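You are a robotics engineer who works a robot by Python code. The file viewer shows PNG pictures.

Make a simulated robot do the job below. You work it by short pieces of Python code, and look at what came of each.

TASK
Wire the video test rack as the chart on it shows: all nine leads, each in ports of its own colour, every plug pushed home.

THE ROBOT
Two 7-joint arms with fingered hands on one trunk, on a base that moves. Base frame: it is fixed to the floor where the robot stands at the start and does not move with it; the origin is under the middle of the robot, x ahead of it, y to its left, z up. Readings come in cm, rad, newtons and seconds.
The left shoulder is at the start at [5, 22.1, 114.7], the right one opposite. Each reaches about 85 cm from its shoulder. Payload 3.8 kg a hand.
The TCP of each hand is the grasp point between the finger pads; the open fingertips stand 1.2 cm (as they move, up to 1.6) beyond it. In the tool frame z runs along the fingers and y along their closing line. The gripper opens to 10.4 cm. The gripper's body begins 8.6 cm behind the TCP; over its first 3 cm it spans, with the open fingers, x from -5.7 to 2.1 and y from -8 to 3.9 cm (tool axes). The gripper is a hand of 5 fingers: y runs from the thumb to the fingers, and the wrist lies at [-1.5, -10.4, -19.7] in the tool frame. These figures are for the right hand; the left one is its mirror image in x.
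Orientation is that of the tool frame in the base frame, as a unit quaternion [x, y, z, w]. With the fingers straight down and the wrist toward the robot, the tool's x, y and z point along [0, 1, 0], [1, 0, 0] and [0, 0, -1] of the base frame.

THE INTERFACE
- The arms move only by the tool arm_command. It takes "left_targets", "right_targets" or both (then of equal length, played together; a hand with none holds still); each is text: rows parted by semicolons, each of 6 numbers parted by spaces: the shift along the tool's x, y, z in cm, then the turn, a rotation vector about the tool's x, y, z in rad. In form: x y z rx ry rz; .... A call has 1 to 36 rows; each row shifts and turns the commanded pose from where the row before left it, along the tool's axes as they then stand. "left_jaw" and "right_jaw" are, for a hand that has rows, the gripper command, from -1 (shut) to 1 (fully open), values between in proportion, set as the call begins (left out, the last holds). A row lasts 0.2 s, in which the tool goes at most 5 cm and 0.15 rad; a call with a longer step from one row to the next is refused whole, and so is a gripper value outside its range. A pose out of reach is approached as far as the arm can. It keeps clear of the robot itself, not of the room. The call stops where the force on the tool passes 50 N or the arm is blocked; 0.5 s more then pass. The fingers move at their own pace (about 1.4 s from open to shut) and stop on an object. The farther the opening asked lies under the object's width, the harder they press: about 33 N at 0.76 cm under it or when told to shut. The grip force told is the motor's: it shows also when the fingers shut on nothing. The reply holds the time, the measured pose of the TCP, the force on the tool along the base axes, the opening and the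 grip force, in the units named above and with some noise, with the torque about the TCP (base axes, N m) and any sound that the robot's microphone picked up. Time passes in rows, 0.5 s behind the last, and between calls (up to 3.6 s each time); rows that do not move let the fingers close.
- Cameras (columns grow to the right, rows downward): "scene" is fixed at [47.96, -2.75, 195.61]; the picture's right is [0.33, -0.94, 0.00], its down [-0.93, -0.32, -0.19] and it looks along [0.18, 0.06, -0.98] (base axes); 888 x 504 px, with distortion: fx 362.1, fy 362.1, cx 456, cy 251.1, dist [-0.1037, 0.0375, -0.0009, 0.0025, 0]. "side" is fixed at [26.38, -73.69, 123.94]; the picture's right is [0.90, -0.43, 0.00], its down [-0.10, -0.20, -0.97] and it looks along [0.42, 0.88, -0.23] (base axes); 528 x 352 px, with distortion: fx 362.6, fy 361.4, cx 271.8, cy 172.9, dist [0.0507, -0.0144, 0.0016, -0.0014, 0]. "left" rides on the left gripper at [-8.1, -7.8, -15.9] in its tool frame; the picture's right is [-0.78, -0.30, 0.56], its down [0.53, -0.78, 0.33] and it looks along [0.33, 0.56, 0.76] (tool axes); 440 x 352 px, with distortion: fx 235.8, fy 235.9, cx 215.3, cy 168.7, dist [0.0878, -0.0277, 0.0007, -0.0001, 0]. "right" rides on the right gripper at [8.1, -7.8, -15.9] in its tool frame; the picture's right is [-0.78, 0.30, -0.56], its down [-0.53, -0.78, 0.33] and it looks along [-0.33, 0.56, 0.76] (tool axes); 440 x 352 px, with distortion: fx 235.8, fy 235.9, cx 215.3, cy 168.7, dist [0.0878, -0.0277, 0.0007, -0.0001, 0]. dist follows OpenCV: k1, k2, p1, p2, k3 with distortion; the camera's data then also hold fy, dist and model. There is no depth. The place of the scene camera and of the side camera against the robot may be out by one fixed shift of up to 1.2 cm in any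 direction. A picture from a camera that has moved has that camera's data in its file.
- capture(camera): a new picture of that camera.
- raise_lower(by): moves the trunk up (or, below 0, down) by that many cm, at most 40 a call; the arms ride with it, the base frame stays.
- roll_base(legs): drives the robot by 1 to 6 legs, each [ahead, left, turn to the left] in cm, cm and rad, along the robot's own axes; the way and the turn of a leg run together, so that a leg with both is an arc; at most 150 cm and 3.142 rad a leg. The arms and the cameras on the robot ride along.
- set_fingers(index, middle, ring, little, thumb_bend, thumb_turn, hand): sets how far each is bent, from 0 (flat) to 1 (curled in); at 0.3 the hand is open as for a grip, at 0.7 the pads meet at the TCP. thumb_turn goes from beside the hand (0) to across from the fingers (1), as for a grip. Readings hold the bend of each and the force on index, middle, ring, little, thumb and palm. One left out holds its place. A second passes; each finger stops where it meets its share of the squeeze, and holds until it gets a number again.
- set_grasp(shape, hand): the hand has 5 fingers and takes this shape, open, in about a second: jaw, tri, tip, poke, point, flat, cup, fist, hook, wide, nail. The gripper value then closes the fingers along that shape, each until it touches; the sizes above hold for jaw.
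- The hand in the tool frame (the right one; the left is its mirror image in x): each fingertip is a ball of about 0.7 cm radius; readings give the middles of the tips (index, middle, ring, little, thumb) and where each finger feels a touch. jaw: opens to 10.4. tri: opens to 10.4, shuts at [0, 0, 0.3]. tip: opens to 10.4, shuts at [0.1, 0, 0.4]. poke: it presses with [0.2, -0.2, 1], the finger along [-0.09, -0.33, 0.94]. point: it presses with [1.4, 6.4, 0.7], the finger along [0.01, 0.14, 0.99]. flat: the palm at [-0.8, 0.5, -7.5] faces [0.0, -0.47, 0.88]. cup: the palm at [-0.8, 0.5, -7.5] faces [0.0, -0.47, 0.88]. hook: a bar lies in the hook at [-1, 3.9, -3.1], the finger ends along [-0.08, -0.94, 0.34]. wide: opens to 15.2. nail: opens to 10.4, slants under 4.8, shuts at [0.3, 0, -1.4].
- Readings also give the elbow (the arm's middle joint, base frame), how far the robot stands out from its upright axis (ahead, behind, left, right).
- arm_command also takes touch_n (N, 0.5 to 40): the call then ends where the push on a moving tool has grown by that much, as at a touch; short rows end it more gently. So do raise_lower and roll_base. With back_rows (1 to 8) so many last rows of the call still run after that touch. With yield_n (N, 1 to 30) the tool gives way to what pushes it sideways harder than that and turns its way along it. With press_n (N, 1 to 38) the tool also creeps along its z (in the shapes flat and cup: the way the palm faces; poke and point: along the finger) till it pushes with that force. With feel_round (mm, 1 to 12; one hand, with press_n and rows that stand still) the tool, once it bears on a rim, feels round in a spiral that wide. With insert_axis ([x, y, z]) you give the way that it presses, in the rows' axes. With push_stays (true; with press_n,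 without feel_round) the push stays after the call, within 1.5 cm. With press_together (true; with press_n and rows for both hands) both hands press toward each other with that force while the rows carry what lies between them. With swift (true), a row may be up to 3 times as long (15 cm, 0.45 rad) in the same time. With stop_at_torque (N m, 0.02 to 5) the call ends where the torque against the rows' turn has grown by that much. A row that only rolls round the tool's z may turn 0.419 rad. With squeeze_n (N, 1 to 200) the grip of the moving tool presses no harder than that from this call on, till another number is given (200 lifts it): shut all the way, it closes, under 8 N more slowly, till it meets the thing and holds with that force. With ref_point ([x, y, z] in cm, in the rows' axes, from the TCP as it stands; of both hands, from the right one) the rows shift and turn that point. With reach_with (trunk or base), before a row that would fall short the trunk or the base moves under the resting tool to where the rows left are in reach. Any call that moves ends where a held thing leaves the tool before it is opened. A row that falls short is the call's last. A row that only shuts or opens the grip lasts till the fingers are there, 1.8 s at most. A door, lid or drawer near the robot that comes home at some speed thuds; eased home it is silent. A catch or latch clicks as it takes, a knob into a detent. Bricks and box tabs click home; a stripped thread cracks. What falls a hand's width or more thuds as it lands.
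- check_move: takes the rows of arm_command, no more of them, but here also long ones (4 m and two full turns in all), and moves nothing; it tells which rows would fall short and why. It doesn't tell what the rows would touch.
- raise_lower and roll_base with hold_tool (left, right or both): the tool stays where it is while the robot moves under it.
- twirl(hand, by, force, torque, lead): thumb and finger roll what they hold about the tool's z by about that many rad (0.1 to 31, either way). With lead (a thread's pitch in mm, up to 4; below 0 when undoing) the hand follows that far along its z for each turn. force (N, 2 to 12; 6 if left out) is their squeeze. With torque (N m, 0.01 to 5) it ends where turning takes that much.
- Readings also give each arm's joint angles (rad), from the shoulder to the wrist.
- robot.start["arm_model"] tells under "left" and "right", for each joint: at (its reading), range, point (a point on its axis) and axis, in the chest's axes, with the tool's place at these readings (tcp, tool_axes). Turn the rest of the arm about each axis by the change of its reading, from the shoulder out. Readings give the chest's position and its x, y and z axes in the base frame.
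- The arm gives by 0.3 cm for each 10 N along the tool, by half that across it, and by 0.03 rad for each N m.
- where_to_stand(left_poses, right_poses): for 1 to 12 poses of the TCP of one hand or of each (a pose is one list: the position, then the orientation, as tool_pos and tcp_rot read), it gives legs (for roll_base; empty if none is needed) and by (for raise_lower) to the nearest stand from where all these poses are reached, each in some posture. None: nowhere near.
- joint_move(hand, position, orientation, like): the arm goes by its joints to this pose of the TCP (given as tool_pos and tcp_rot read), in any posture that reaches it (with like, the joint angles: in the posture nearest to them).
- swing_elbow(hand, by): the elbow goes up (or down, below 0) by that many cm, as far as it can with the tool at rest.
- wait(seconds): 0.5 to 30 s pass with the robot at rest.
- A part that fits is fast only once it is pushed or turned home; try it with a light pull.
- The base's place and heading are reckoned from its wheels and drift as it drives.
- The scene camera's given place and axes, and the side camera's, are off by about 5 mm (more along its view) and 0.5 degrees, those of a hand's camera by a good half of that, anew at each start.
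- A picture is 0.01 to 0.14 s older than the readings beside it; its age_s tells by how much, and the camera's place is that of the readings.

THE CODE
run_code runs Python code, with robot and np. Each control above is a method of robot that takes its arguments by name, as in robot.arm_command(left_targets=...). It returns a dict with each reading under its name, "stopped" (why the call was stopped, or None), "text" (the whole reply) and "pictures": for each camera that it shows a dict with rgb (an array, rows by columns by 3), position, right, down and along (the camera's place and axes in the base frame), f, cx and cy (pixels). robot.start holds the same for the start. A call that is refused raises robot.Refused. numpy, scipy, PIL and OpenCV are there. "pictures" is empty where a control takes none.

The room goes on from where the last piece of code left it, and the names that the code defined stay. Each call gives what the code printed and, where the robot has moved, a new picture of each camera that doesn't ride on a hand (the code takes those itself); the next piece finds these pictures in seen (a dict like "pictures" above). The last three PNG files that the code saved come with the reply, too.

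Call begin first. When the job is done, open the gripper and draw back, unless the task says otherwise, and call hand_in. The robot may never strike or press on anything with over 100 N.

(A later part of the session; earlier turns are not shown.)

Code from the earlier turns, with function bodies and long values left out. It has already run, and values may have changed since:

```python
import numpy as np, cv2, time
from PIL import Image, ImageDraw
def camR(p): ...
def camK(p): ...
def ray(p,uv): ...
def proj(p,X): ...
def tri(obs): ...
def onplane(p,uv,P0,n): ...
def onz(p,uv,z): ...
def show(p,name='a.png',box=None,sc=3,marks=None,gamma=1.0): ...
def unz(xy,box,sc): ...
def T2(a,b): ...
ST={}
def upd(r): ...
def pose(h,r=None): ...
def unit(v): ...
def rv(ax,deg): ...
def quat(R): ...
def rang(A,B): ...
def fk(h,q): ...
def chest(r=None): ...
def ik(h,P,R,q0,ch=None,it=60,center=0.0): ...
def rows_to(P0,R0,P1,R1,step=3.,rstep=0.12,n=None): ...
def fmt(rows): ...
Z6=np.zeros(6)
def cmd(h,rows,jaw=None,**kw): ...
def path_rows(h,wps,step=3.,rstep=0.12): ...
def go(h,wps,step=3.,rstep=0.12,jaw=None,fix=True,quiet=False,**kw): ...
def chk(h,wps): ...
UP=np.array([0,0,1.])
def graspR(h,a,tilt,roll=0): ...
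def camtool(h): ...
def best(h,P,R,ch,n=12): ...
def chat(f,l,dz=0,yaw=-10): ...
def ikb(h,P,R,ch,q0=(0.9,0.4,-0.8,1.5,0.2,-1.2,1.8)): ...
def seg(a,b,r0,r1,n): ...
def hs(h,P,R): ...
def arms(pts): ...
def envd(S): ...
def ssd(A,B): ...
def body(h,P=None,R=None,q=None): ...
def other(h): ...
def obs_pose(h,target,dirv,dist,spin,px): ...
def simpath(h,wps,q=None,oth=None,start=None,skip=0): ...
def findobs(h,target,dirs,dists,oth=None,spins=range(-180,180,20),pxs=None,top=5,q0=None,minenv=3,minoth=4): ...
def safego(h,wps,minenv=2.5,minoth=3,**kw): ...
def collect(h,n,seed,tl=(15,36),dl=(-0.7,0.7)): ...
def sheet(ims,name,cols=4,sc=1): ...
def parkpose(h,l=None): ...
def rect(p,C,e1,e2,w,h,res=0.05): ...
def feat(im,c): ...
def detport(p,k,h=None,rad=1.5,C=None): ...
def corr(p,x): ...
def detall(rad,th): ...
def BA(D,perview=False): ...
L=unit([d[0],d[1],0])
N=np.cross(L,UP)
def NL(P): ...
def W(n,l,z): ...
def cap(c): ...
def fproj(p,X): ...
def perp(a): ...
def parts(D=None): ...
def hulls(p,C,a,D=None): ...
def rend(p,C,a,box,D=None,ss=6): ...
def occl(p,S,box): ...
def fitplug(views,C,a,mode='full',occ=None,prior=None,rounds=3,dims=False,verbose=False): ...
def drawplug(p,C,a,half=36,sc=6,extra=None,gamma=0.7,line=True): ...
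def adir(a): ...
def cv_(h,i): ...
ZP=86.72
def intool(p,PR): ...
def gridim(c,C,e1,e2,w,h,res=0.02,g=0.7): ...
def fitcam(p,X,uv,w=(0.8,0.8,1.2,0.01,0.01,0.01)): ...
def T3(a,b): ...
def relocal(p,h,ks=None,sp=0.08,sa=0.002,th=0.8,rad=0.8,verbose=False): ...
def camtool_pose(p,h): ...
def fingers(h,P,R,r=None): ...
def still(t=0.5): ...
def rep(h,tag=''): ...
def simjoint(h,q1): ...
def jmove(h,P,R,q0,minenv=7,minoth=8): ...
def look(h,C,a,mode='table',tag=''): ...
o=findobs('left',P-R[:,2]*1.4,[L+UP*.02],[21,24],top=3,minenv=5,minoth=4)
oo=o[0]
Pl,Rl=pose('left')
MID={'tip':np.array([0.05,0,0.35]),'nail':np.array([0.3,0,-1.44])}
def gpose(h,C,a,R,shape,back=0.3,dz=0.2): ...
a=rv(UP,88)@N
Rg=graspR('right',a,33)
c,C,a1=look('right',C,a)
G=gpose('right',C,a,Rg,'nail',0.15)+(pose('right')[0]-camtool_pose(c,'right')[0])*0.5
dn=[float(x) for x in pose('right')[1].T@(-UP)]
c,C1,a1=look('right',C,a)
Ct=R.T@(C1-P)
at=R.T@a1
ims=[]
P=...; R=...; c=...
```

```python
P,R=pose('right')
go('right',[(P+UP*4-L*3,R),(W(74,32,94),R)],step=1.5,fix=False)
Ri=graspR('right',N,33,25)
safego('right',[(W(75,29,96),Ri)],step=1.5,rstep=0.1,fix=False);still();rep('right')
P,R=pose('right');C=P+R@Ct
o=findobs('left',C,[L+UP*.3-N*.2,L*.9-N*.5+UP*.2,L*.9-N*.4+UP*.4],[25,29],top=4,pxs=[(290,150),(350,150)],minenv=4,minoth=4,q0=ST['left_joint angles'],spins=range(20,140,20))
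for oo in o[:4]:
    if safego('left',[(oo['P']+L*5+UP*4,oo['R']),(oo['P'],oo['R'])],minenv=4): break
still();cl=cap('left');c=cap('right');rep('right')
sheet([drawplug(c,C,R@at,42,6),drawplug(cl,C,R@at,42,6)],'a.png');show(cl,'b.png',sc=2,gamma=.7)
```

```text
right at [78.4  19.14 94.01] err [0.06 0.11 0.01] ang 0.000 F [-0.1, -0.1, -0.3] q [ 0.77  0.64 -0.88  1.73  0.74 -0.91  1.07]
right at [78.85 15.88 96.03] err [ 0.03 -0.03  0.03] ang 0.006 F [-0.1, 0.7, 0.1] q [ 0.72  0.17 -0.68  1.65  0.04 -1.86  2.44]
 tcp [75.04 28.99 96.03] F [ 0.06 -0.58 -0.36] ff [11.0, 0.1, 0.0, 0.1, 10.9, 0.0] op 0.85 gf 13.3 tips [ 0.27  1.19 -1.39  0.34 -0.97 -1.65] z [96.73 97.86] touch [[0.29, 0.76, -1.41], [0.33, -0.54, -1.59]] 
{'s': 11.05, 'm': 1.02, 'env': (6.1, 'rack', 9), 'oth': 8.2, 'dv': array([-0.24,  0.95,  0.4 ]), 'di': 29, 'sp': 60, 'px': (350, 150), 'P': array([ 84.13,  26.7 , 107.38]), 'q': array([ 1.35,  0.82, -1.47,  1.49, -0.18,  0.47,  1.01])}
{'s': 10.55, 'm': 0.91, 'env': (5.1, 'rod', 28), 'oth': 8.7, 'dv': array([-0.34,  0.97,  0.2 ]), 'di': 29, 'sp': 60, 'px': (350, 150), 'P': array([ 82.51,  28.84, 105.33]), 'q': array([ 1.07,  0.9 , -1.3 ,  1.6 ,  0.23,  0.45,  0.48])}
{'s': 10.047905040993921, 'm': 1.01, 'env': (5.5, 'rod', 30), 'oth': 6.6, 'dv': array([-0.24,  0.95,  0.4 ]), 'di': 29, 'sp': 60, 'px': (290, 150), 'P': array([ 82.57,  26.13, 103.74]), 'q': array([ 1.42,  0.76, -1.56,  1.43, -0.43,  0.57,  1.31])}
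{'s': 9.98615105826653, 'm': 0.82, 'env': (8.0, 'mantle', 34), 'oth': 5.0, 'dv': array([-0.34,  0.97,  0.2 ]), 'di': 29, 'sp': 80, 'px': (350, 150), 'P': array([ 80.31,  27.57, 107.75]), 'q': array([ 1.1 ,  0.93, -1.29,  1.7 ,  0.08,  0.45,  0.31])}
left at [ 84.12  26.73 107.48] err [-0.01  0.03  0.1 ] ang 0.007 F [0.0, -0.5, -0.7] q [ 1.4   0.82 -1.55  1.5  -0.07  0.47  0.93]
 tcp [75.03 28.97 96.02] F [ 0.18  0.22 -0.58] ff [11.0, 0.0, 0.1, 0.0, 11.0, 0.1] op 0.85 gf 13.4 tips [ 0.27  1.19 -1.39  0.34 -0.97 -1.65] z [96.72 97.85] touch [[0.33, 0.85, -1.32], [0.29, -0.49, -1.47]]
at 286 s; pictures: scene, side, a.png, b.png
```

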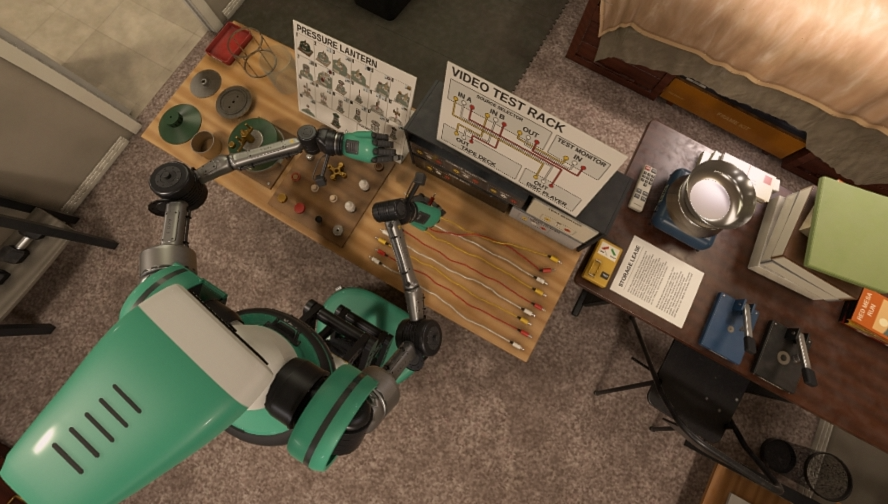

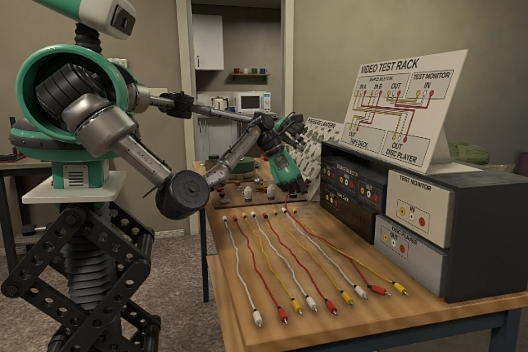

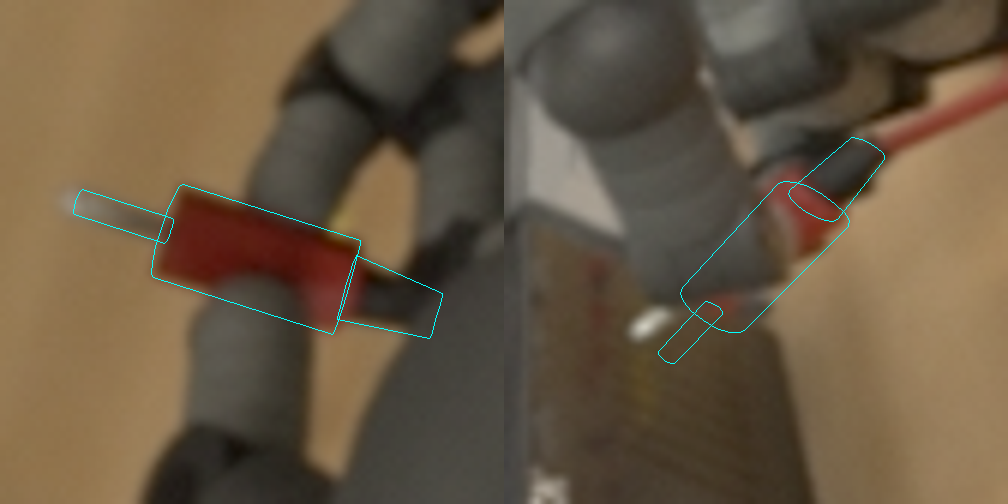

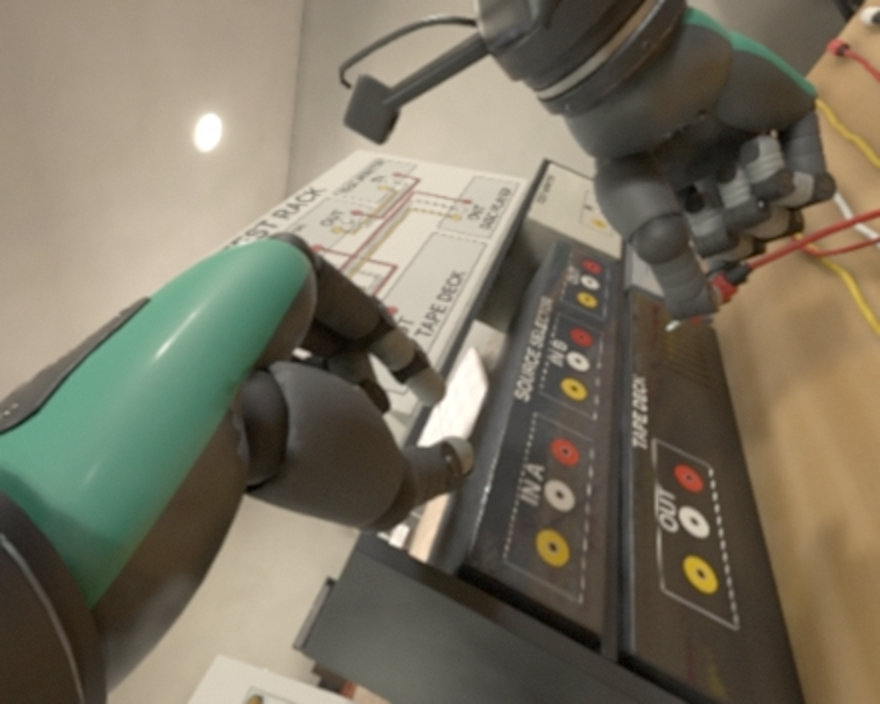

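```python
Pl,Rl=pose('left');safego('left',[(Pl+L*10+UP*10-N*4,Rl)])
Rg=graspR('right',L,30)
safego('right',[(W(77,33,94),Rg),(W(79,36,88.3),Rg)],step=1.5,rstep=.1,minenv=-1);still();rep('right')
c=cap('right');P,R=pose('right');ims=[drawplug(c,P+R@Ct,R@at,50,5,line=False)];print(ST['right_fingertips'],ST['right_bend'])
r=upd(robot.set_fingers(hand='right',middle=1,ring=1,little=1));rep('right');print(ST['right_fingertips'],ST['right_bend'],ST['right_shape'])
still(2);rep('right')
c=cap('right');P,R=pose('right');ims.append(drawplug(c,P+R@Ct,R@at,50,5,line=False))
sheet(ims,'a.png')
```

```text
left at [ 81.98  37.19 117.48] err [ 0.1  -0.06 -0.01] ang 0.000 F [0.4, -0.4, -1.2] q [ 1.67  1.15 -1.64  1.68 -0.11  0.62  1.16]
right at [83.91 22.15 88.31] err [-0.04  0.02  0.01] ang 0.004 F [0.0, -0.3, -0.4] q [ 0.85  0.4  -0.94  1.34  0.73 -0.81  0.9 ]
 tcp [78.97 36.   88.3 ] F [ 0.14 -0.11 -0.09] ff [10.8, 0.1, 0.1, 0.0, 10.9, 0.0] op 0.88 gf 13.0 tips [ 0.27  1.19 -1.39  0.34 -0.97 -1.65] z [89.64 89.9 ] touch [[0.28, 0.78, -1.38], [0.32, -0.43, -1.54]] 
[[0.27, 1.19, -1.39], [-0.86, -0.26, -5.92], [-2.4, -0.48, -6.52], [-3.62, -0.49, -6.97], [0.34, -0.97, -1.65]] [0.74, 1.0, 1.0, 1.0, 0.5, 1.0]
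 tcp [78.96 36.   88.3 ] F [-0.17  0.11 -0.06] ff [10.9, 0.0, 0.0, 0.0, 10.9, 0.0] op 0.68 gf 10.6 tips [ 0.27  1.19 -1.39  0.34 -0.97 -1.65] z [89.64 89.9 ] touch [[0.26, 0.89, -1.47], [0.29, -0.51, -1.55]] 
[[0.27, 1.19, -1.39], [-0.97, -0.76, -5.83], [-2.49, -0.86, -6.22], [-3.53, -0.88, -6.79], [0.34, -0.97, -1.65]] [0.74, 1.0, 1.0, 1.0, 0.5, 1.0] fingers
 tcp [78.96 36.   88.3 ] F [ 0.24  0.23 -0.03] ff [10.9, 0.0, 0.0, 0.0, 10.9, 0.0] op 0.68 gf 10.9 tips [ 0.27  1.19 -1.39  0.34 -0.97 -1.65] z [89.64 89.9 ] touch [[0.27, 0.79, -1.45], [0.32, -0.46, -1.51]]
at 297 s; pictures: scene, side, a.png
```

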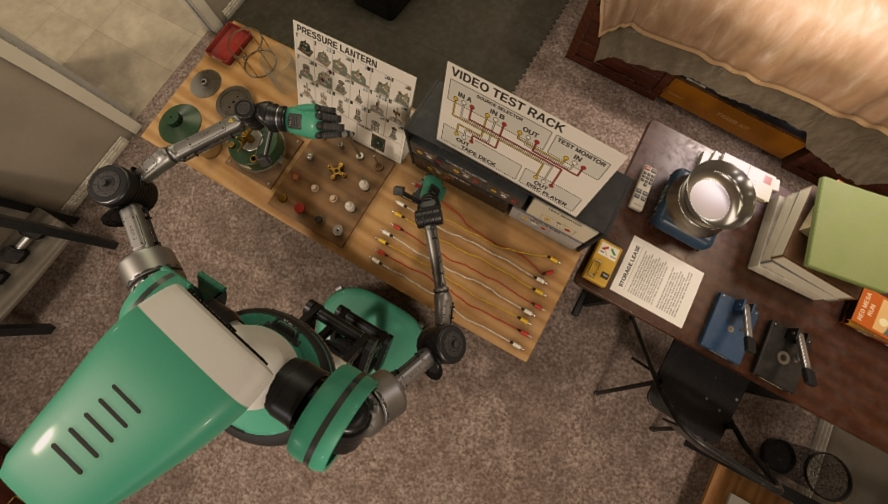

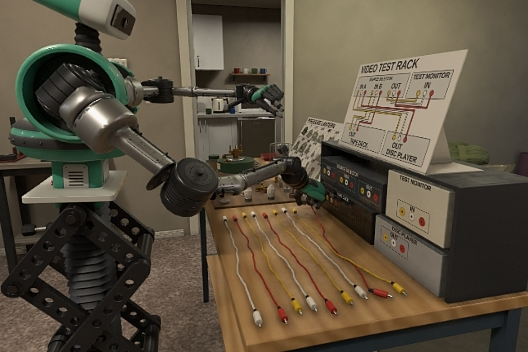

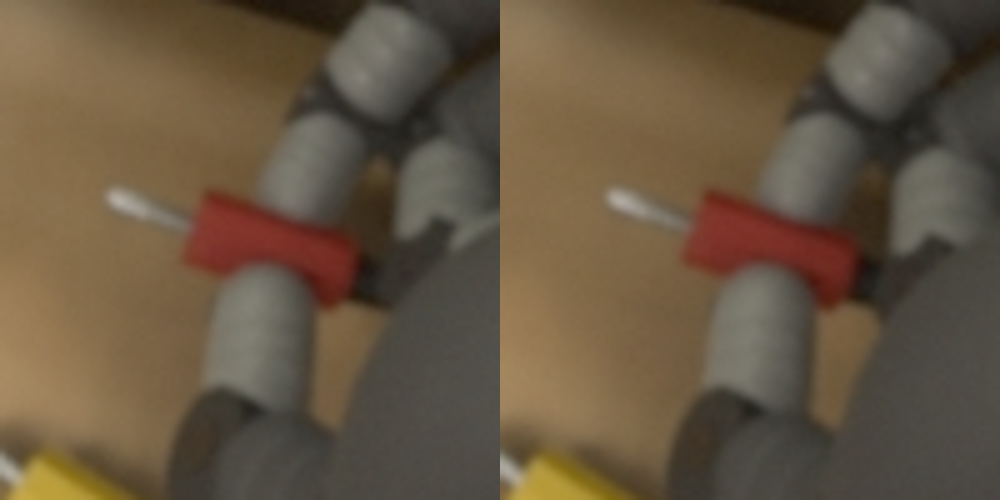

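```python
def pinch(h):
    ft=np.array(ST[h+'_fingertips']);return (ft[0]+ft[4])/2
m=pinch('right');P,R=pose('right');Pc=P+R@m
Rg=graspR('right',L,37)
go('right',[(Pc-Rg@m,Rg)],step=1,rstep=.05,fix=False)
Pc2=Pc.copy();Pc2[2]=ZP+0.9
go('right',[(Pc2-Rg@m,Rg)],step=.5,touch_n=3,fix=False);rep('right')
dn=[float(x) for x in pose('right')[1].T@(-UP)]
r=cmd('right',[Z6]*8,press_n=4,insert_axis=dn);rep('right','press')
c=cap('right');P,R=pose('right');C=P+R@pinch('right')+L*.1;C[2]=ZP
c,C1,a1=look('right',C,L);ims=[drawplug(c,C1,a1,42,6)]
Pc_,Rc_=camtool_pose(c,'right');Ct=Rc_.T@(C1-Pc_);at=Rc_.T@a1;print(Ct,at)
r=cmd('right',rows_to(P,R,P+UP*3,R,0.5)+[Z6]*3);rep('right','lift')
c=cap('right');P,R=camtool_pose(c,'right');ims.append(drawplug(c,P+R@Ct,R@at,42,6))
sheet(ims,'a.png')
```

```text
right at [83.98 22.22 88.43] err [ 0.04 -0.09  0.06] ang 0.006 F [-0.9, -1.2, -0.6] q [ 0.81  0.41 -0.9   1.32  0.84 -0.71  0.84]
right at [83.91 22.19 86.24] err [-0.03 -0.12  0.02] ang 0.009 F [-0.6, -0.4, -0.1] q [ 0.79  0.39 -0.92  1.26  0.86 -0.67  0.8 ]
 tcp [78.95 36.05 86.24] F [-0.52 -0.5  -0.1 ] ff [10.9, 0.1, 0.1, 0.0, 10.9, 0.0] op 0.68 gf 11.3 tips [ 0.27  1.19 -1.39  0.34 -0.97 -1.65] z [87.51 87.77] touch [[0.24, 0.83, -1.43], [0.27, -0.51, -1.5]] 
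press tcp [78.99 36.18 85.73] F [-0.28  0.21  1.84] ff [10.9, 0.0, 0.0, 3.4, 11.1, 0.1] op 0.68 gf 12.9 tips [ 0.27  1.19 -1.39  0.34 -0.97 -1.65] z [87.01 87.26] touch [[0.26, 0.9, -1.45], [-4.82, 1.17, -3.97], [0.34, -0.51, -1.52]] 
 ports 2 tcp cam [79.12 36.26 85.58] read [78.99 36.18 85.73] plug [79.14 35.9  86.72] [85.89  0.  ] e 0.057
[ 0.39  0.02 -1.12] [0.8  0.08 0.59]
lift tcp [78.94 36.25 88.42] F [ 0.13  0.06 -0.14] ff [10.9, 0.0, 0.0, 0.0, 10.9, 0.0] op 0.68 gf 11.2 tips [ 0.27  1.19 -1.39  0.34 -0.97 -1.65] z [89.69 89.95] touch [[0.34, 0.75, -1.41], [0.29, -0.53, -1.49]]
at 304 s; pictures: scene, side, a.png
```

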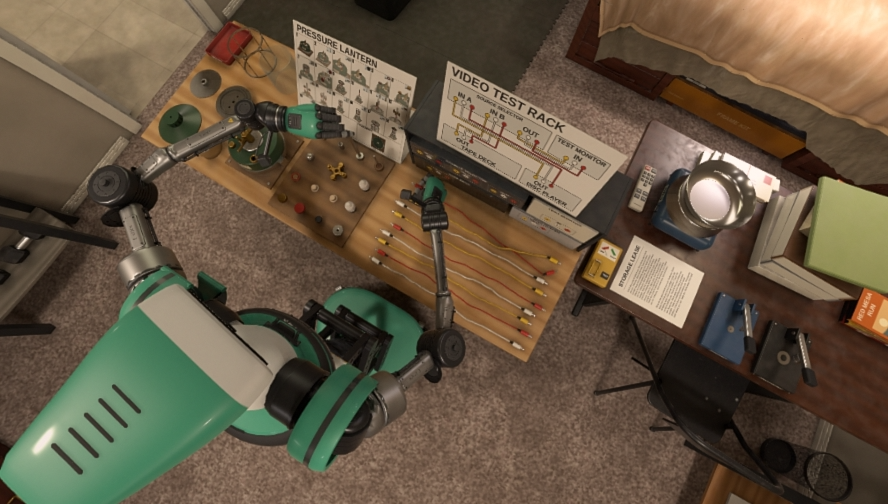

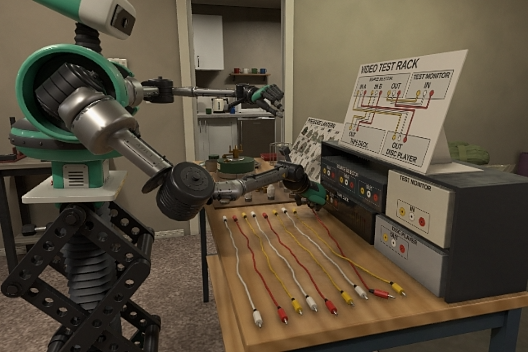

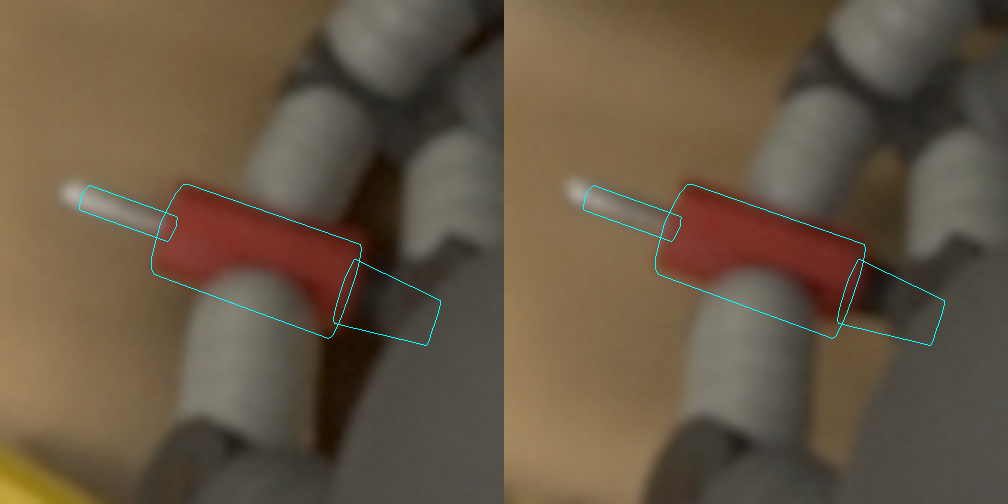

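```python
m=pinch('right');Rg=graspR('right',L,20)
go('right',[(W(79,41,ZP+2)-Rg@m,Rg)],step=1,rstep=.06,fix=False)
go('right',[(W(79,41,ZP+.1)-Rg@m,Rg)],step=.3,touch_n=2,fix=False);rep('right')
cmd('right',[Z6]*3,jaw=-0.6,squeeze_n=200);rep('right')
P,R=pose('right');go('right',[(P+UP*3,R)],step=0.8,fix=False)
def topview(c,n0,n1,l0,l1,res=0.05,z=None,g=0.8,step=5):
    im=rect(c,W((n0+n1)/2,(l0+l1)/2,z or ZP),-L,-N,(l1-l0)/2,(n1-n0)/2,res)
    im=Image.fromarray((255*(im/255.)**g).astype(np.uint8));d=ImageDraw.Draw(im)
    for n in range(int(np.ceil(n0/step))*step,int(n1)+1,step):
        d.text((2,(n1-n)/res-5),str(n),fill=(0,255,0))
        for l in range(int(np.ceil(l0/step))*step,int(l1)+1,step):
            x=(l1-l)/res;y=(n1-n)/res;d.line([x-3,y,x+3,y],fill=(0,255,0));d.line([x,y-3,x,y+3],fill=(0,255,0))
    for l in range(int(np.ceil(l0/step))*step,int(l1)+1,step): d.text(((l1-l)/res-5,2),str(l),fill=(0,255,0))
    return im
safego('right',[(W(72,22,99),graspR('right',L*.95+N*.3,20))]);still()
c=cap('right');c,n=relocal(c,'right');topview(c,62,86,18,50,0.035).save('a.png')
```

```text
right at [84.62 27.14 87.22] err [-0.1  -0.17  0.03] ang 0.005 F [0.4, -0.7, 0.7] q [ 0.91  0.21 -1.01  1.22  0.5  -0.94  0.99]
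STOPPED right stopped in row 7 (right hand): the force on the tool changed by as much as was asked; the commanded pose now lies on the row's line, as far along as the tool got
right at [84.77 27.41 85.32] err [0.05 0.1  0.03] ang 0.005 F [0.6, 0.1, 1.1] q [ 0.9   0.18 -1.02  1.16  0.49 -0.9   0.99]
 tcp [78.92 41.34 85.32] F [0.57 0.2  1.1 ] ff [12.5, 0.0, 0.0, 0.1, 11.5, 0.1] op 0.67 gf 11.7 tips [ 0.27  1.19 -1.39  0.34 -0.97 -1.65] z [86.72 86.99] touch [[0.32, 0.79, -1.33], [0.35, -0.48, -1.51]] stopped in row 7 (right hand): the force on the tool changed by as much as was asked; the commanded pose now lies on the row's line, as far along as the tool got
 tcp [78.91 41.33 85.31] F [-0.15  0.1   1.48] ff [0.0, 0.0, 0.0, 0.0, 0.0, 0.1] op 2.05 gf 0.0 tips [ 0.25  1.55 -1.37  0.29 -1.53 -1.6 ] z [86.68 86.92] touch None 
right at [84.74 27.4  88.34] err [-0.02  0.    0.03] ang 0.003 F [0.5, 0.3, -0.2] q [ 0.92  0.2  -1.    1.23  0.51 -0.98  0.99]
right at [74.68  9.56 99.02] err [-0.    0.04  0.02] ang 0.005 F [0.5, 0.8, -0.4] q [ 0.75  0.78 -0.73  1.96  0.59 -1.33  1.24]
at 314 s; pictures: scene, side, a.png
```

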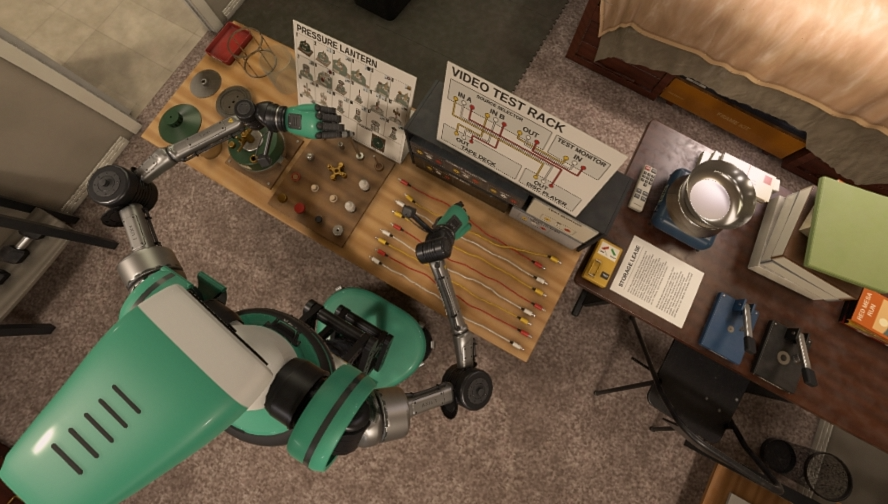

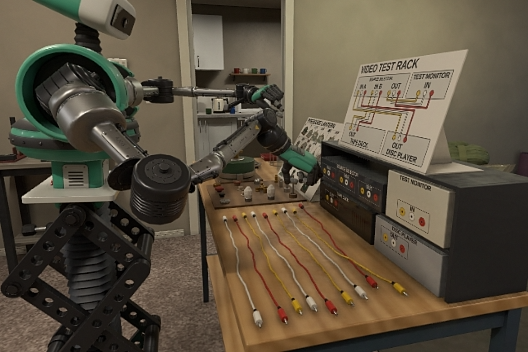

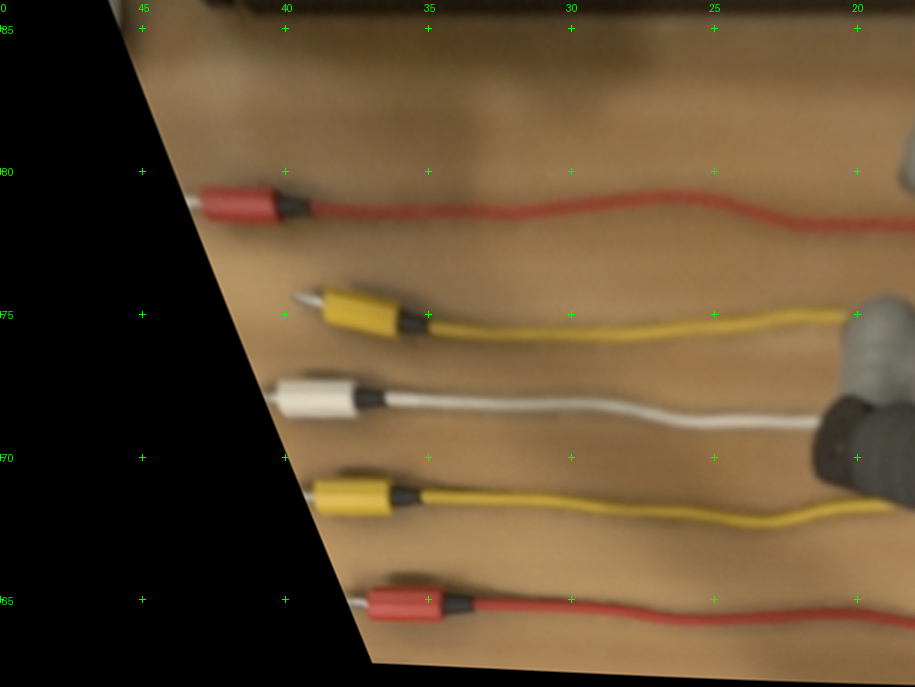

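```python
lib6 = r'''
MID={'tip':np.array([0.05,0,0.35]),'nail':np.array([0.3,-0.03,-1.44])}
def mid(h,shape): return MID[shape]*[1 if h=='right' else -1,1,1]
def gpose(h,C,a,R,shape,back=0.3,dz=0.2): return C-a*back+UP*dz-R@mid(h,shape)
def pinch(h):
    ft=np.array(ST[h+'_fingertips']);return (ft[0]+ft[4])/2
def axis(yaw,pitch=0):
    y=np.radians(yaw);p=np.radians(pitch);return (N*np.cos(y)+L*np.sin(y))*np.cos(p)+UP*np.sin(p)
def taxis(h,v): return [float(x) for x in pose(h)[1].T@v]
def FF(h): return ST[h+'_finger forces']
def held(h): return min(FF(h)[0],FF(h)[4])>0.8
def rep(h,tag=''):
    r=ST;P,R=pose(h);t=r.get(h+'_touch') or []
    F=np.array(r.get(h+'_mean force',r[h+'_ft_force']))
    print(tag,'pinch',NL(P+R@pinch(h)),'F',np.array([F@N,F@L,F[2]]).round(1),'ff',r[h+'_finger forces'],'op',r[h+'_opening'],'touch',[(i,x) for i,x in enumerate(t) if x],(r['stopped'] or '')[:60],r.get('sounds',r.get('sound','')))
def fingers(h,P,R,r=None):
    r=r or ST;ft=np.array(r[h+'_fingertips']);m=np.array([1 if h=='right' else -1,1,1]);i,t=ft[0],ft[4]
    if i[2]<-0.6:
        S=np.vstack([seg(i,i+m*[.2,2,-.5],.72,.8,5),seg(i+m*[.2,2,-.5],m*[.7,4.8,-4],.8,1,4),seg(t,t+m*[.1,-2.2,-.6],.8,.95,5),seg(t+m*[.1,-2.2,-.6],m*[.5,-3.6,-9],1.08,2.2,8),seg(m*[-1,.1,-3.2],m*[-1,2.6,-3.4],.9,.8,4),seg(m*[-1,-.3,-4.5],m*[-.5,-2,-8],.9,2.2,4)])
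    else:
        S=np.vstack([seg(i,i+m*[.3,1.35,-1.8],.78,.85,4),seg(i+m*[.3,1.35,-1.8],i+m*[.6,2.6,-4.2],.85,1,4),seg(t,t+m*[.1,-1,-2.5],.92,1.08,4),seg(t+m*[.1,-1,-2.5],m*[.5,-3.6,-9],1.08,2.1,7),seg(m*[-1,-.3,-4.5],m*[-.5,-2,-8],.9,2.2,4)])
    return np.c_[S[:,:3]@R.T+P,S[:,3]]
def shape(h,s,jaw):
    if ST[h+'_shape']!=s: upd(robot.set_grasp(shape=s,hand=h))
    cmd(h,[Z6]*2,jaw=jaw,squeeze_n=200)
def look(h,C,a,mode='table',tag='',rl=True):
    c=cap(h);n=0
    if rl: c,n=relocal(c,h)
    Pc,Rc=camtool_pose(c,h);P,R=pose(h)
    C1,a1,e=fitplug([c],C,a,mode,occ=[fingers(h,Pc,Rc)])
    print(tag,'ports',n,'cam-read',NL(Pc)-NL(P),'plug',NL(C1),adir(a1),'e %.3f'%e)
    return c,C1,a1
def hover(h,C,a,sh,tilt,back,up=2.6,via=None,minenv=0.5):
    Rg=graspR(h,a,tilt);G=gpose(h,C,a,Rg,sh,back)
    wps=([via] if via else [])+[(G+UP*up,Rg)]
    if not safego(h,wps,minenv=minenv,quiet=True): return None
    still();c,C1,a1=look(h,C,a,tag='hover')
    off=pose(h)[0]-camtool_pose(c,h)[0]
    return c,C1,a1,off*np.array([.6,.6,0])
def land(h,C,a,sh,tilt,back,off,f=3):
    Rg=graspR(h,a,tilt);G=gpose(h,C,a,Rg,sh,back)+off
    r=go(h,[(G+UP*1.5,Rg)],step=0.8,rstep=.06,touch_n=3,quiet=True)
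    if not r['stopped']: r=go(h,[(G+UP*0.45,Rg)],step=0.4,touch_n=2.5,quiet=True,fix=False)
    r=cmd(h,[Z6]*7,press_n=f,insert_axis=taxis(h,-UP));rep(h,'landed')
    P,R=pose(h);return (P+R@mid(h,sh))[2]-ZP
def shift(h,C,a,C2,a2,off,tilt=20,lift=0.7,back=0.1,via=None):
    z=land(h,C,a,'tip',tilt,back,off)
    if z>0.62: print('too high',z);return False
    cmd(h,[Z6]*4,jaw=-1,squeeze_n=4,press_n=3,insert_axis=taxis(h,-UP));rep(h,'shut')
    if not held(h): return False
    P,R=pose(h);R2=graspR(h,a2,tilt);G2=gpose(h,C2,a2,R2,'tip',back);G2[2]=P[2]
    r=go(h,[(P+UP*lift,R)]+(via or [])+[(G2+UP*lift,R2),(G2+UP*0.1,R2)],step=1.0,rstep=0.1,fix=False,quiet=True);rep(h,'moved')
    cmd(h,[Z6]*2,jaw=-0.6,squeeze_n=200)
    P,R=pose(h);go(h,[(P+UP*3.5,R)],step=1,fix=False,quiet=True)
    return True
'''
open('/workdir/lib6.py','w').write(lib6); exec(lib6)
h='right'
shape(h,'tip',-0.64)
C=W(75.05,37.3,ZP);a=axis(77)
c,C,a,off=hover(h,C,a,'tip',20,0.1);ims=[drawplug(c,C,a,50,5)]
C2=W(75.3,33.6,ZP)
print(shift(h,C,a,C2,axis(88),off))
still();c=cap(h);ims.append(drawplug(c,C2,axis(88),50,5));sheet(ims,'a.png')
```

```text
hover ports 7 cam-read [ 0.07 -0.05  0.1 ] plug [74.99 37.25 86.72] [74.98  0.  ] e 0.060
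landed pinch [74.79 37.03 86.89] F [-0.1 -0.3  1.8] ff [0.0, 0.0, 0.0, 0.0, 3.1, 0.1] op 1.91 touch [(4, [-0.57, -1.88, 1.17])]  
shut pinch [74.92 37.3  86.94] F [-0.5  0.   2.9] ff [5.1, 0.0, 0.0, 0.0, 6.3, 0.0] op 0.28 touch [(0, [0.01, 0.58, 0.65]), (4, [0.01, -0.6, 0.62])]  
moved pinch [75.24 33.37 86.85] F [ 1.2 -0.8  1. ] ff [4.3, 0.1, 0.0, 0.0, 3.8, 0.0] op 0.34 touch [(0, [-0.05, 0.66, 0.59]), (4, [-0.04, -0.4, 0.68])]  
True
at 331 s; pictures: scene, side, a.png
```

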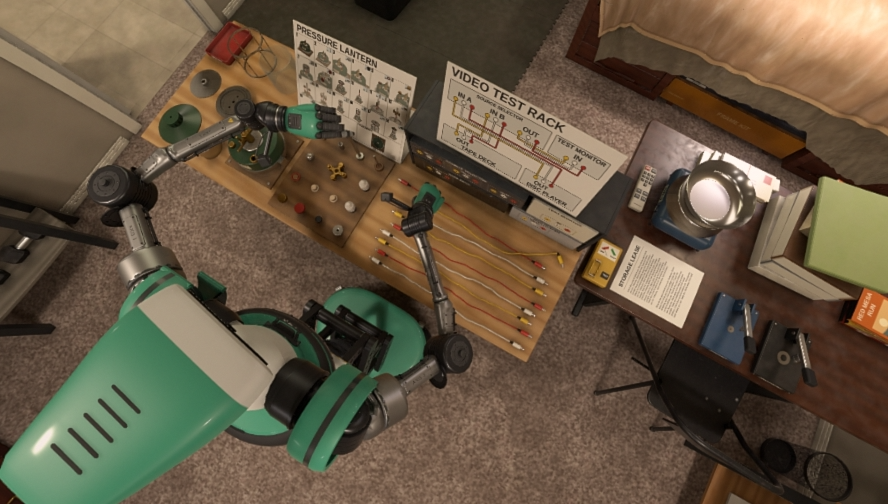

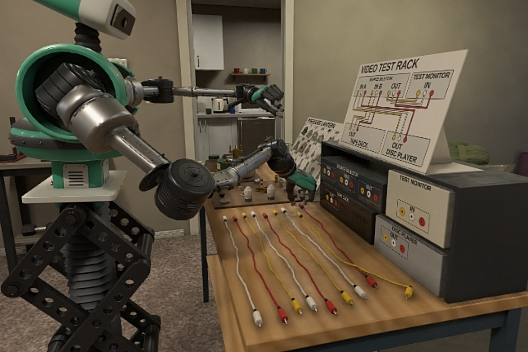

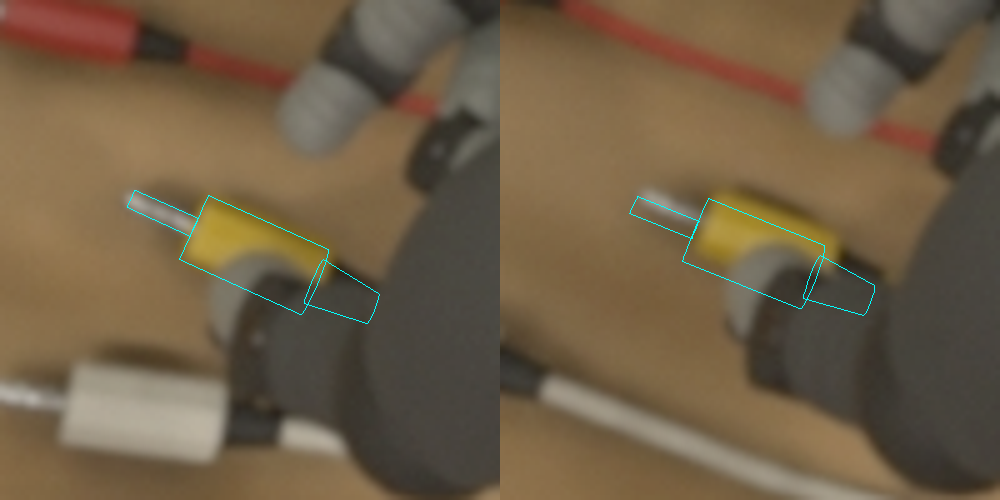

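```python
lib7 = r'''
def hover(h,C,a,sh,tilt,back,up=2.6,via=None,minenv=0.5):
    Rg=graspR(h,a,tilt);G=gpose(h,C,a,Rg,sh,back)
    wps=([via] if via else [])+[(G+UP*up-Rg[:,1]*0.4*up-a*0.3,Rg)]
    if not safego(h,wps,minenv=minenv,quiet=True): return None
    still();c,C1,a1=look(h,C,a,tag='hover')
    off=pose(h)[0]-camtool_pose(c,h)[0]
    return c,C1,a1,off*np.array([.6,.6,0])
INH={}
def nailgrasp(h,C,a,off,tilt=25,back=0.5,tilt2=31,zmax=0.3,sq=30):
    z=land(h,C,a,'nail',tilt,back,off);ims=[]
    c=cap(h);ims.append(drawplug(c,C,a,42,5))
    if z>zmax: print('too high',z);return False,ims
    cmd(h,[Z6]*5,jaw=-1,squeeze_n=5,press_n=3,insert_axis=taxis(h,-UP));rep(h,'shut')
    if not held(h): return False,ims
    cmd(h,[Z6]*4,jaw=-1,squeeze_n=sq,press_n=2,insert_axis=taxis(h,-UP));rep(h,'squeezed')
    if not held(h): return False,ims
    if tilt2!=tilt:
        P,R=pose(h);m=pinch(h);R2=rv(np.cross(UP,a),tilt-tilt2)@R
        r=cmd(h,rows_to(P,R,P+R@m-R2@m,R2,n=4)+[Z6]*2,press_n=3,insert_axis=taxis(h,-UP));rep(h,'rocked')
    P,R=pose(h);C0=P+R@pinch(h)+a*back;C0[2]=ZP
    c,C1,a1=look(h,C0,a);ims.append(drawplug(c,C1,a1,42,5))
    Pc,Rc=camtool_pose(c,h);INH[h]=(Rc.T@(C1-Pc),Rc.T@a1);print('in hand',INH[h],'pinch',pinch(h))
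    r=cmd(h,rows_to(P,R,P+UP*2.5,R,0.5)+[Z6]*3);rep(h,'lifted')
    c=cap(h);P,R=camtool_pose(c,h);ims.append(drawplug(c,P+R@INH[h][0],R@INH[h][1],42,5))
    return held(h),ims
'''
open('/workdir/lib7.py','w').write(lib7); exec(lib7)
shape(h,'nail',-0.6)
c,C,a,off=hover(h,C2,axis(88),'nail',25,0.5);im0=drawplug(c,C,a,42,5)
ok,ims=nailgrasp(h,C,a,off);print(ok);sheet([im0]+ims,'a.png',2)
```

```text
hover ports 4 cam-read [-0.01  0.06  0.04] plug [75.47 33.54 86.72] [89.33  0.  ] e 0.084
landed pinch [75.61 32.9  86.85] F [-0.  -0.3  0.9] ff [0.1, 0.0, 0.0, 0.1, 0.5, 0.0] op 2.18 touch [(4, [-0.18, -2.15, -0.75])]  
shut pinch [75.38 32.95 86.78] F [ 0.7 -0.5  2.9] ff [4.8, 0.0, 0.0, 0.0, 5.1, 0.1] op 0.67 touch [(0, [0.39, 0.35, -1.28]), (4, [0.21, -0.77, -1.27])]  
squeezed pinch [75.27 33.11 86.87] F [ 0.7 -0.1  2.4] ff [27.0, 0.0, 0.0, 0.1, 26.3, 0.1] op 0.46 touch [(0, [0.35, 0.51, -1.21]), (4, [0.42, -0.67, -1.16])]  
rocked pinch [75.36 33.1  86.91] F [ 0.2 -0.5  3. ] ff [27.3, 0.0, 0.0, 0.0, 26.6, 0.0] op 0.45 touch [(0, [0.38, 0.5, -1.22]), (4, [0.39, -0.69, -1.17])]  
 ports 3 cam-read [0.11 0.07 0.07] plug [75.34 33.58 86.72] [86.36  0.  ] e 0.099
in hand (array([ 0.64, -0.29, -0.93]), array([0.86, 0.05, 0.51])) pinch [ 0.42 -0.15 -1.36]
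lifted pinch [75.29 33.14 89.36] F [-0.1 -0.3 -0.3] ff [14.1, 0.0, 0.0, 0.0, 14.6, 0.0] op 0.37 touch [(0, [0.83, 0.29, -1.18]), (4, [0.39, -0.77, -1.08])]  
True
at 346 s; pictures: scene, side, a.png
```

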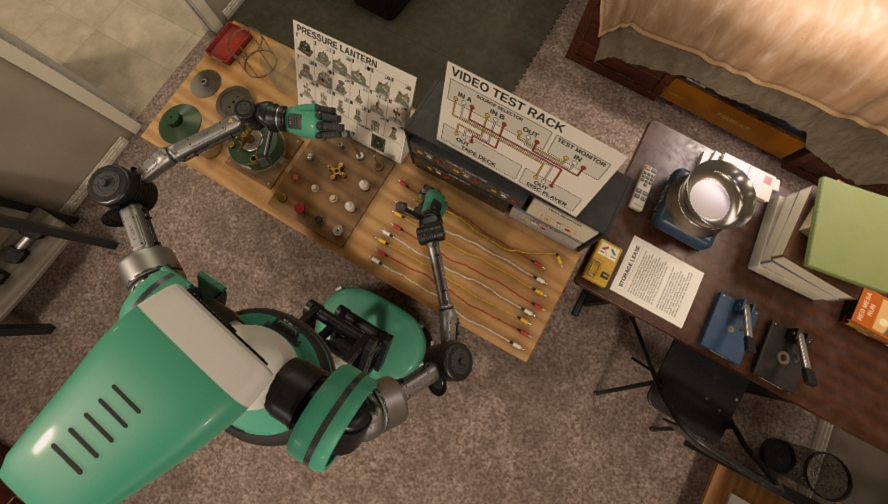

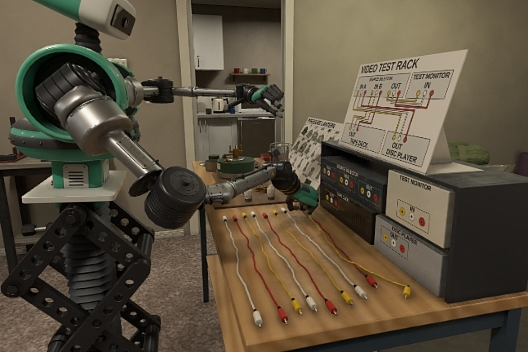

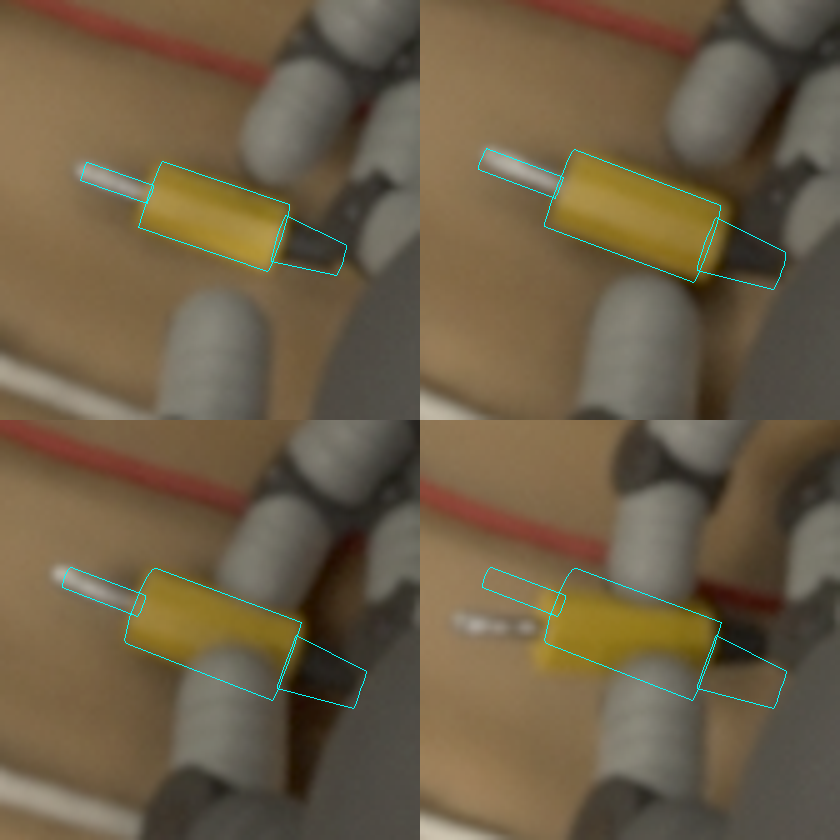

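```python
print(ST['right_fingertips'])
P,R=pose(h)
go(h,[(P-UP*2.7,R)],step=.4,touch_n=2,fix=False,quiet=True);rep(h)
cmd(h,[Z6]*3,jaw=-0.6,squeeze_n=200);P,R=pose(h)
go(h,[(P+UP*2.5,R)],step=.8,fix=False,quiet=True)
c,C,a,off=hover(h,C,axis(100),'nail',25,0.5);im0=drawplug(c,C,a,42,5)
im0.save('a.png')
```

```text
[[0.89, 0.7, -1.31], [-0.74, -0.19, -5.93], [-2.51, -0.48, -6.43], [-3.65, -0.45, -7.0], [0.06, -1.21, -1.49]]
STOPPED right stopped in row 7 (right hand): the force on the tool changed by as much as was asked; the commanded pose now lies on the row's line, as far along as the tool got
 pinch [75.25 33.25 86.91] F [ 0.1 -0.5  1.8] ff [17.3, 0.0, 0.0, 0.0, 17.1, 0.1] op 0.38 touch [(0, [0.48, 0.41, -1.27]), (4, [0.54, -0.84, -1.34])] stopped in row 7 (right hand): the force on the tool changed 
hover ports 3 cam-read [ 0.15  0.2  -0.01] plug [75.42 33.62 86.72] [84.88  0.  ] e 0.052
at 354 s; pictures: scene, side, a.png
```

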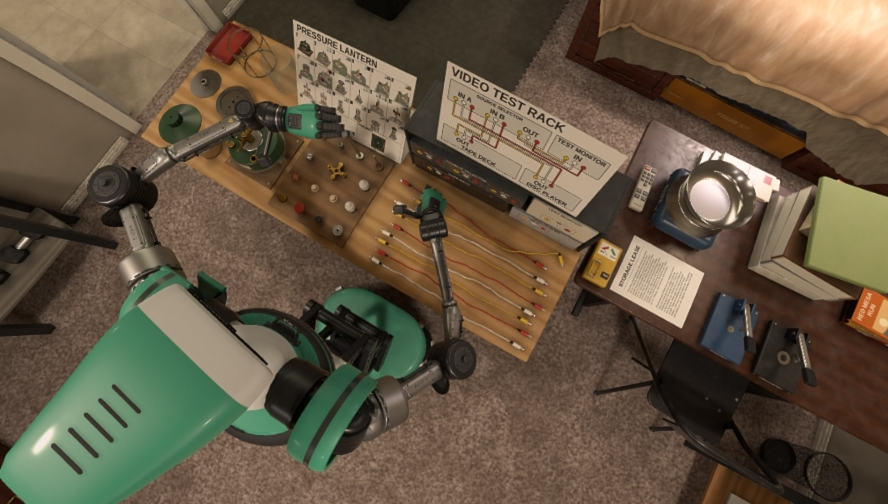

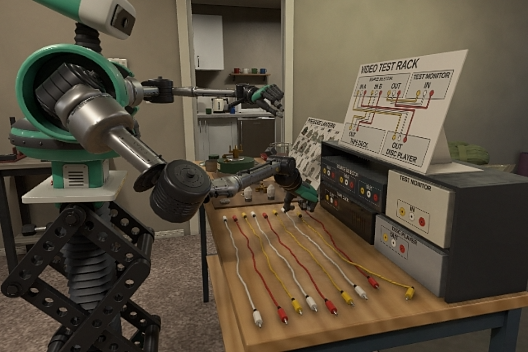

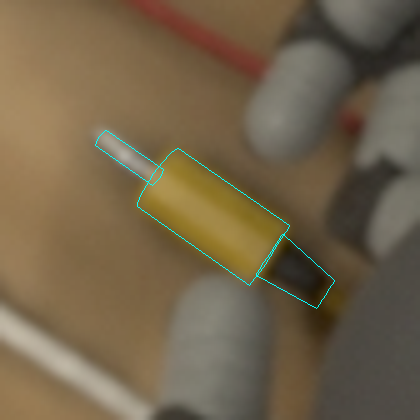

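```python
lib8 = r'''
def nailgrasp(h,C,a,off,tilt=24,back=0.5,tilt2=31,zmax=0.3,sq=10):
    z=land(h,C,a,'nail',tilt,back,off);ims=[]
    c=cap(h);ims.append(drawplug(c,C,a,42,5))
    if z>zmax: print('too high',z);return False,ims
    cmd(h,[Z6]*5,jaw=-1,squeeze_n=5,press_n=3,insert_axis=taxis(h,-UP));rep(h,'shut')
    if not held(h): return False,ims
    cmd(h,[Z6]*4,jaw=-1,squeeze_n=sq,press_n=3,insert_axis=taxis(h,-UP));rep(h,'squeezed')
    if not held(h): return False,ims
    upd(robot.set_fingers(hand=h,middle=1,ring=1,little=1))
    if tilt2!=tilt:
        P,R=pose(h);m=pinch(h);R2=rv(np.cross(UP,a),tilt-tilt2)@R
        r=cmd(h,rows_to(P,R,P+R@m-R2@m,R2,n=4)+[Z6]*2,press_n=3,insert_axis=taxis(h,-UP));rep(h,'rocked')
    P,R=pose(h);C0=P+R@pinch(h)+a*back;C0[2]=ZP
    c,C1,a1=look(h,C0,a);ims.append(drawplug(c,C1,a1,42,5))
    Pc,Rc=camtool_pose(c,h);INH[h]=(Rc.T@(C1-Pc),Rc.T@a1);print('in hand',INH[h],'tips',ST[h+'_fingertips'])
    r=cmd(h,rows_to(P,R,P+UP*2.5,R,0.5)+[Z6]*3);rep(h,'lifted')
    c=cap(h);P,R=camtool_pose(c,h);ims.append(drawplug(c,P+R@INH[h][0],R@INH[h][1],42,5))
    return held(h),ims
'''
open('/workdir/lib8.py','w').write(lib8); exec(lib8)
ok,ims=nailgrasp(h,C,a,off);print(ok);sheet(ims,'a.png',3)
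still(4);rep(h);print(ST['right_fingertips'])
```

```text
landed pinch [75.27 32.96 86.74] F [-0.4 -0.1  1.4] ff [0.1, 0.0, 0.0, 0.1, 1.9, 0.0] op 2.1 touch [(4, [-0.22, -2.13, -0.77])]  
shut pinch [75.18 33.09 86.72] F [ 0.9 -0.1  3.2] ff [4.6, 0.0, 0.0, 0.0, 4.5, 0.1] op 0.7 touch [(0, [0.34, 0.61, -1.31]), (4, [0.27, -0.62, -1.48])]  
squeezed pinch [75.14 33.2  86.73] F [ 0.2 -0.7  3.2] ff [8.9, 0.0, 0.0, 0.1, 9.0, 0.0] op 0.61 touch [(0, [0.43, 0.49, -1.34]), (4, [0.29, -0.76, -1.39])]  
rocked pinch [75.15 33.06 86.83] F [-0.2 -0.6  3.3] ff [9.8, 0.0, 0.0, 0.0, 10.2, 0.0] op 0.67 touch [(0, [0.39, 0.51, -1.35]), (4, [0.41, -0.74, -1.21])]  
 ports 3 cam-read [0.06 0.07 0.08] plug [75.09 33.64 86.72] [84.23  0.  ] e 0.103
in hand (array([ 0.72, -0.34, -0.98]), array([0.86, 0.  , 0.51])) tips [[0.45, 0.9, -1.32], [-1.04, -0.76, -5.79], [-2.51, -0.85, -6.4], [-3.56, -0.79, -6.85], [0.34, -1.25, -1.48]]
lifted pinch [74.98 33.14 89.27] F [-0.1 -0.5  0.1] ff [9.1, 0.0, 0.0, 0.1, 9.0, 0.1] op 0.67 touch [(0, [0.39, 0.48, -1.3]), (4, [0.42, -0.72, -1.21])]  
True
 pinch [74.98 33.14 89.27] F [-0.2  0.   0. ] ff [9.1, 0.0, 0.1, 0.0, 9.1, 0.0] op 0.67 touch [(0, [0.46, 0.43, -1.32]), (4, [0.37, -0.75, -1.31])]  
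[[0.45, 0.9, -1.32], [-1.04, -0.76, -5.79], [-2.51, -0.85, -6.4], [-3.56, -0.79, -6.85], [0.34, -1.25, -1.48]]
at 371 s; pictures: scene, side, a.png
```

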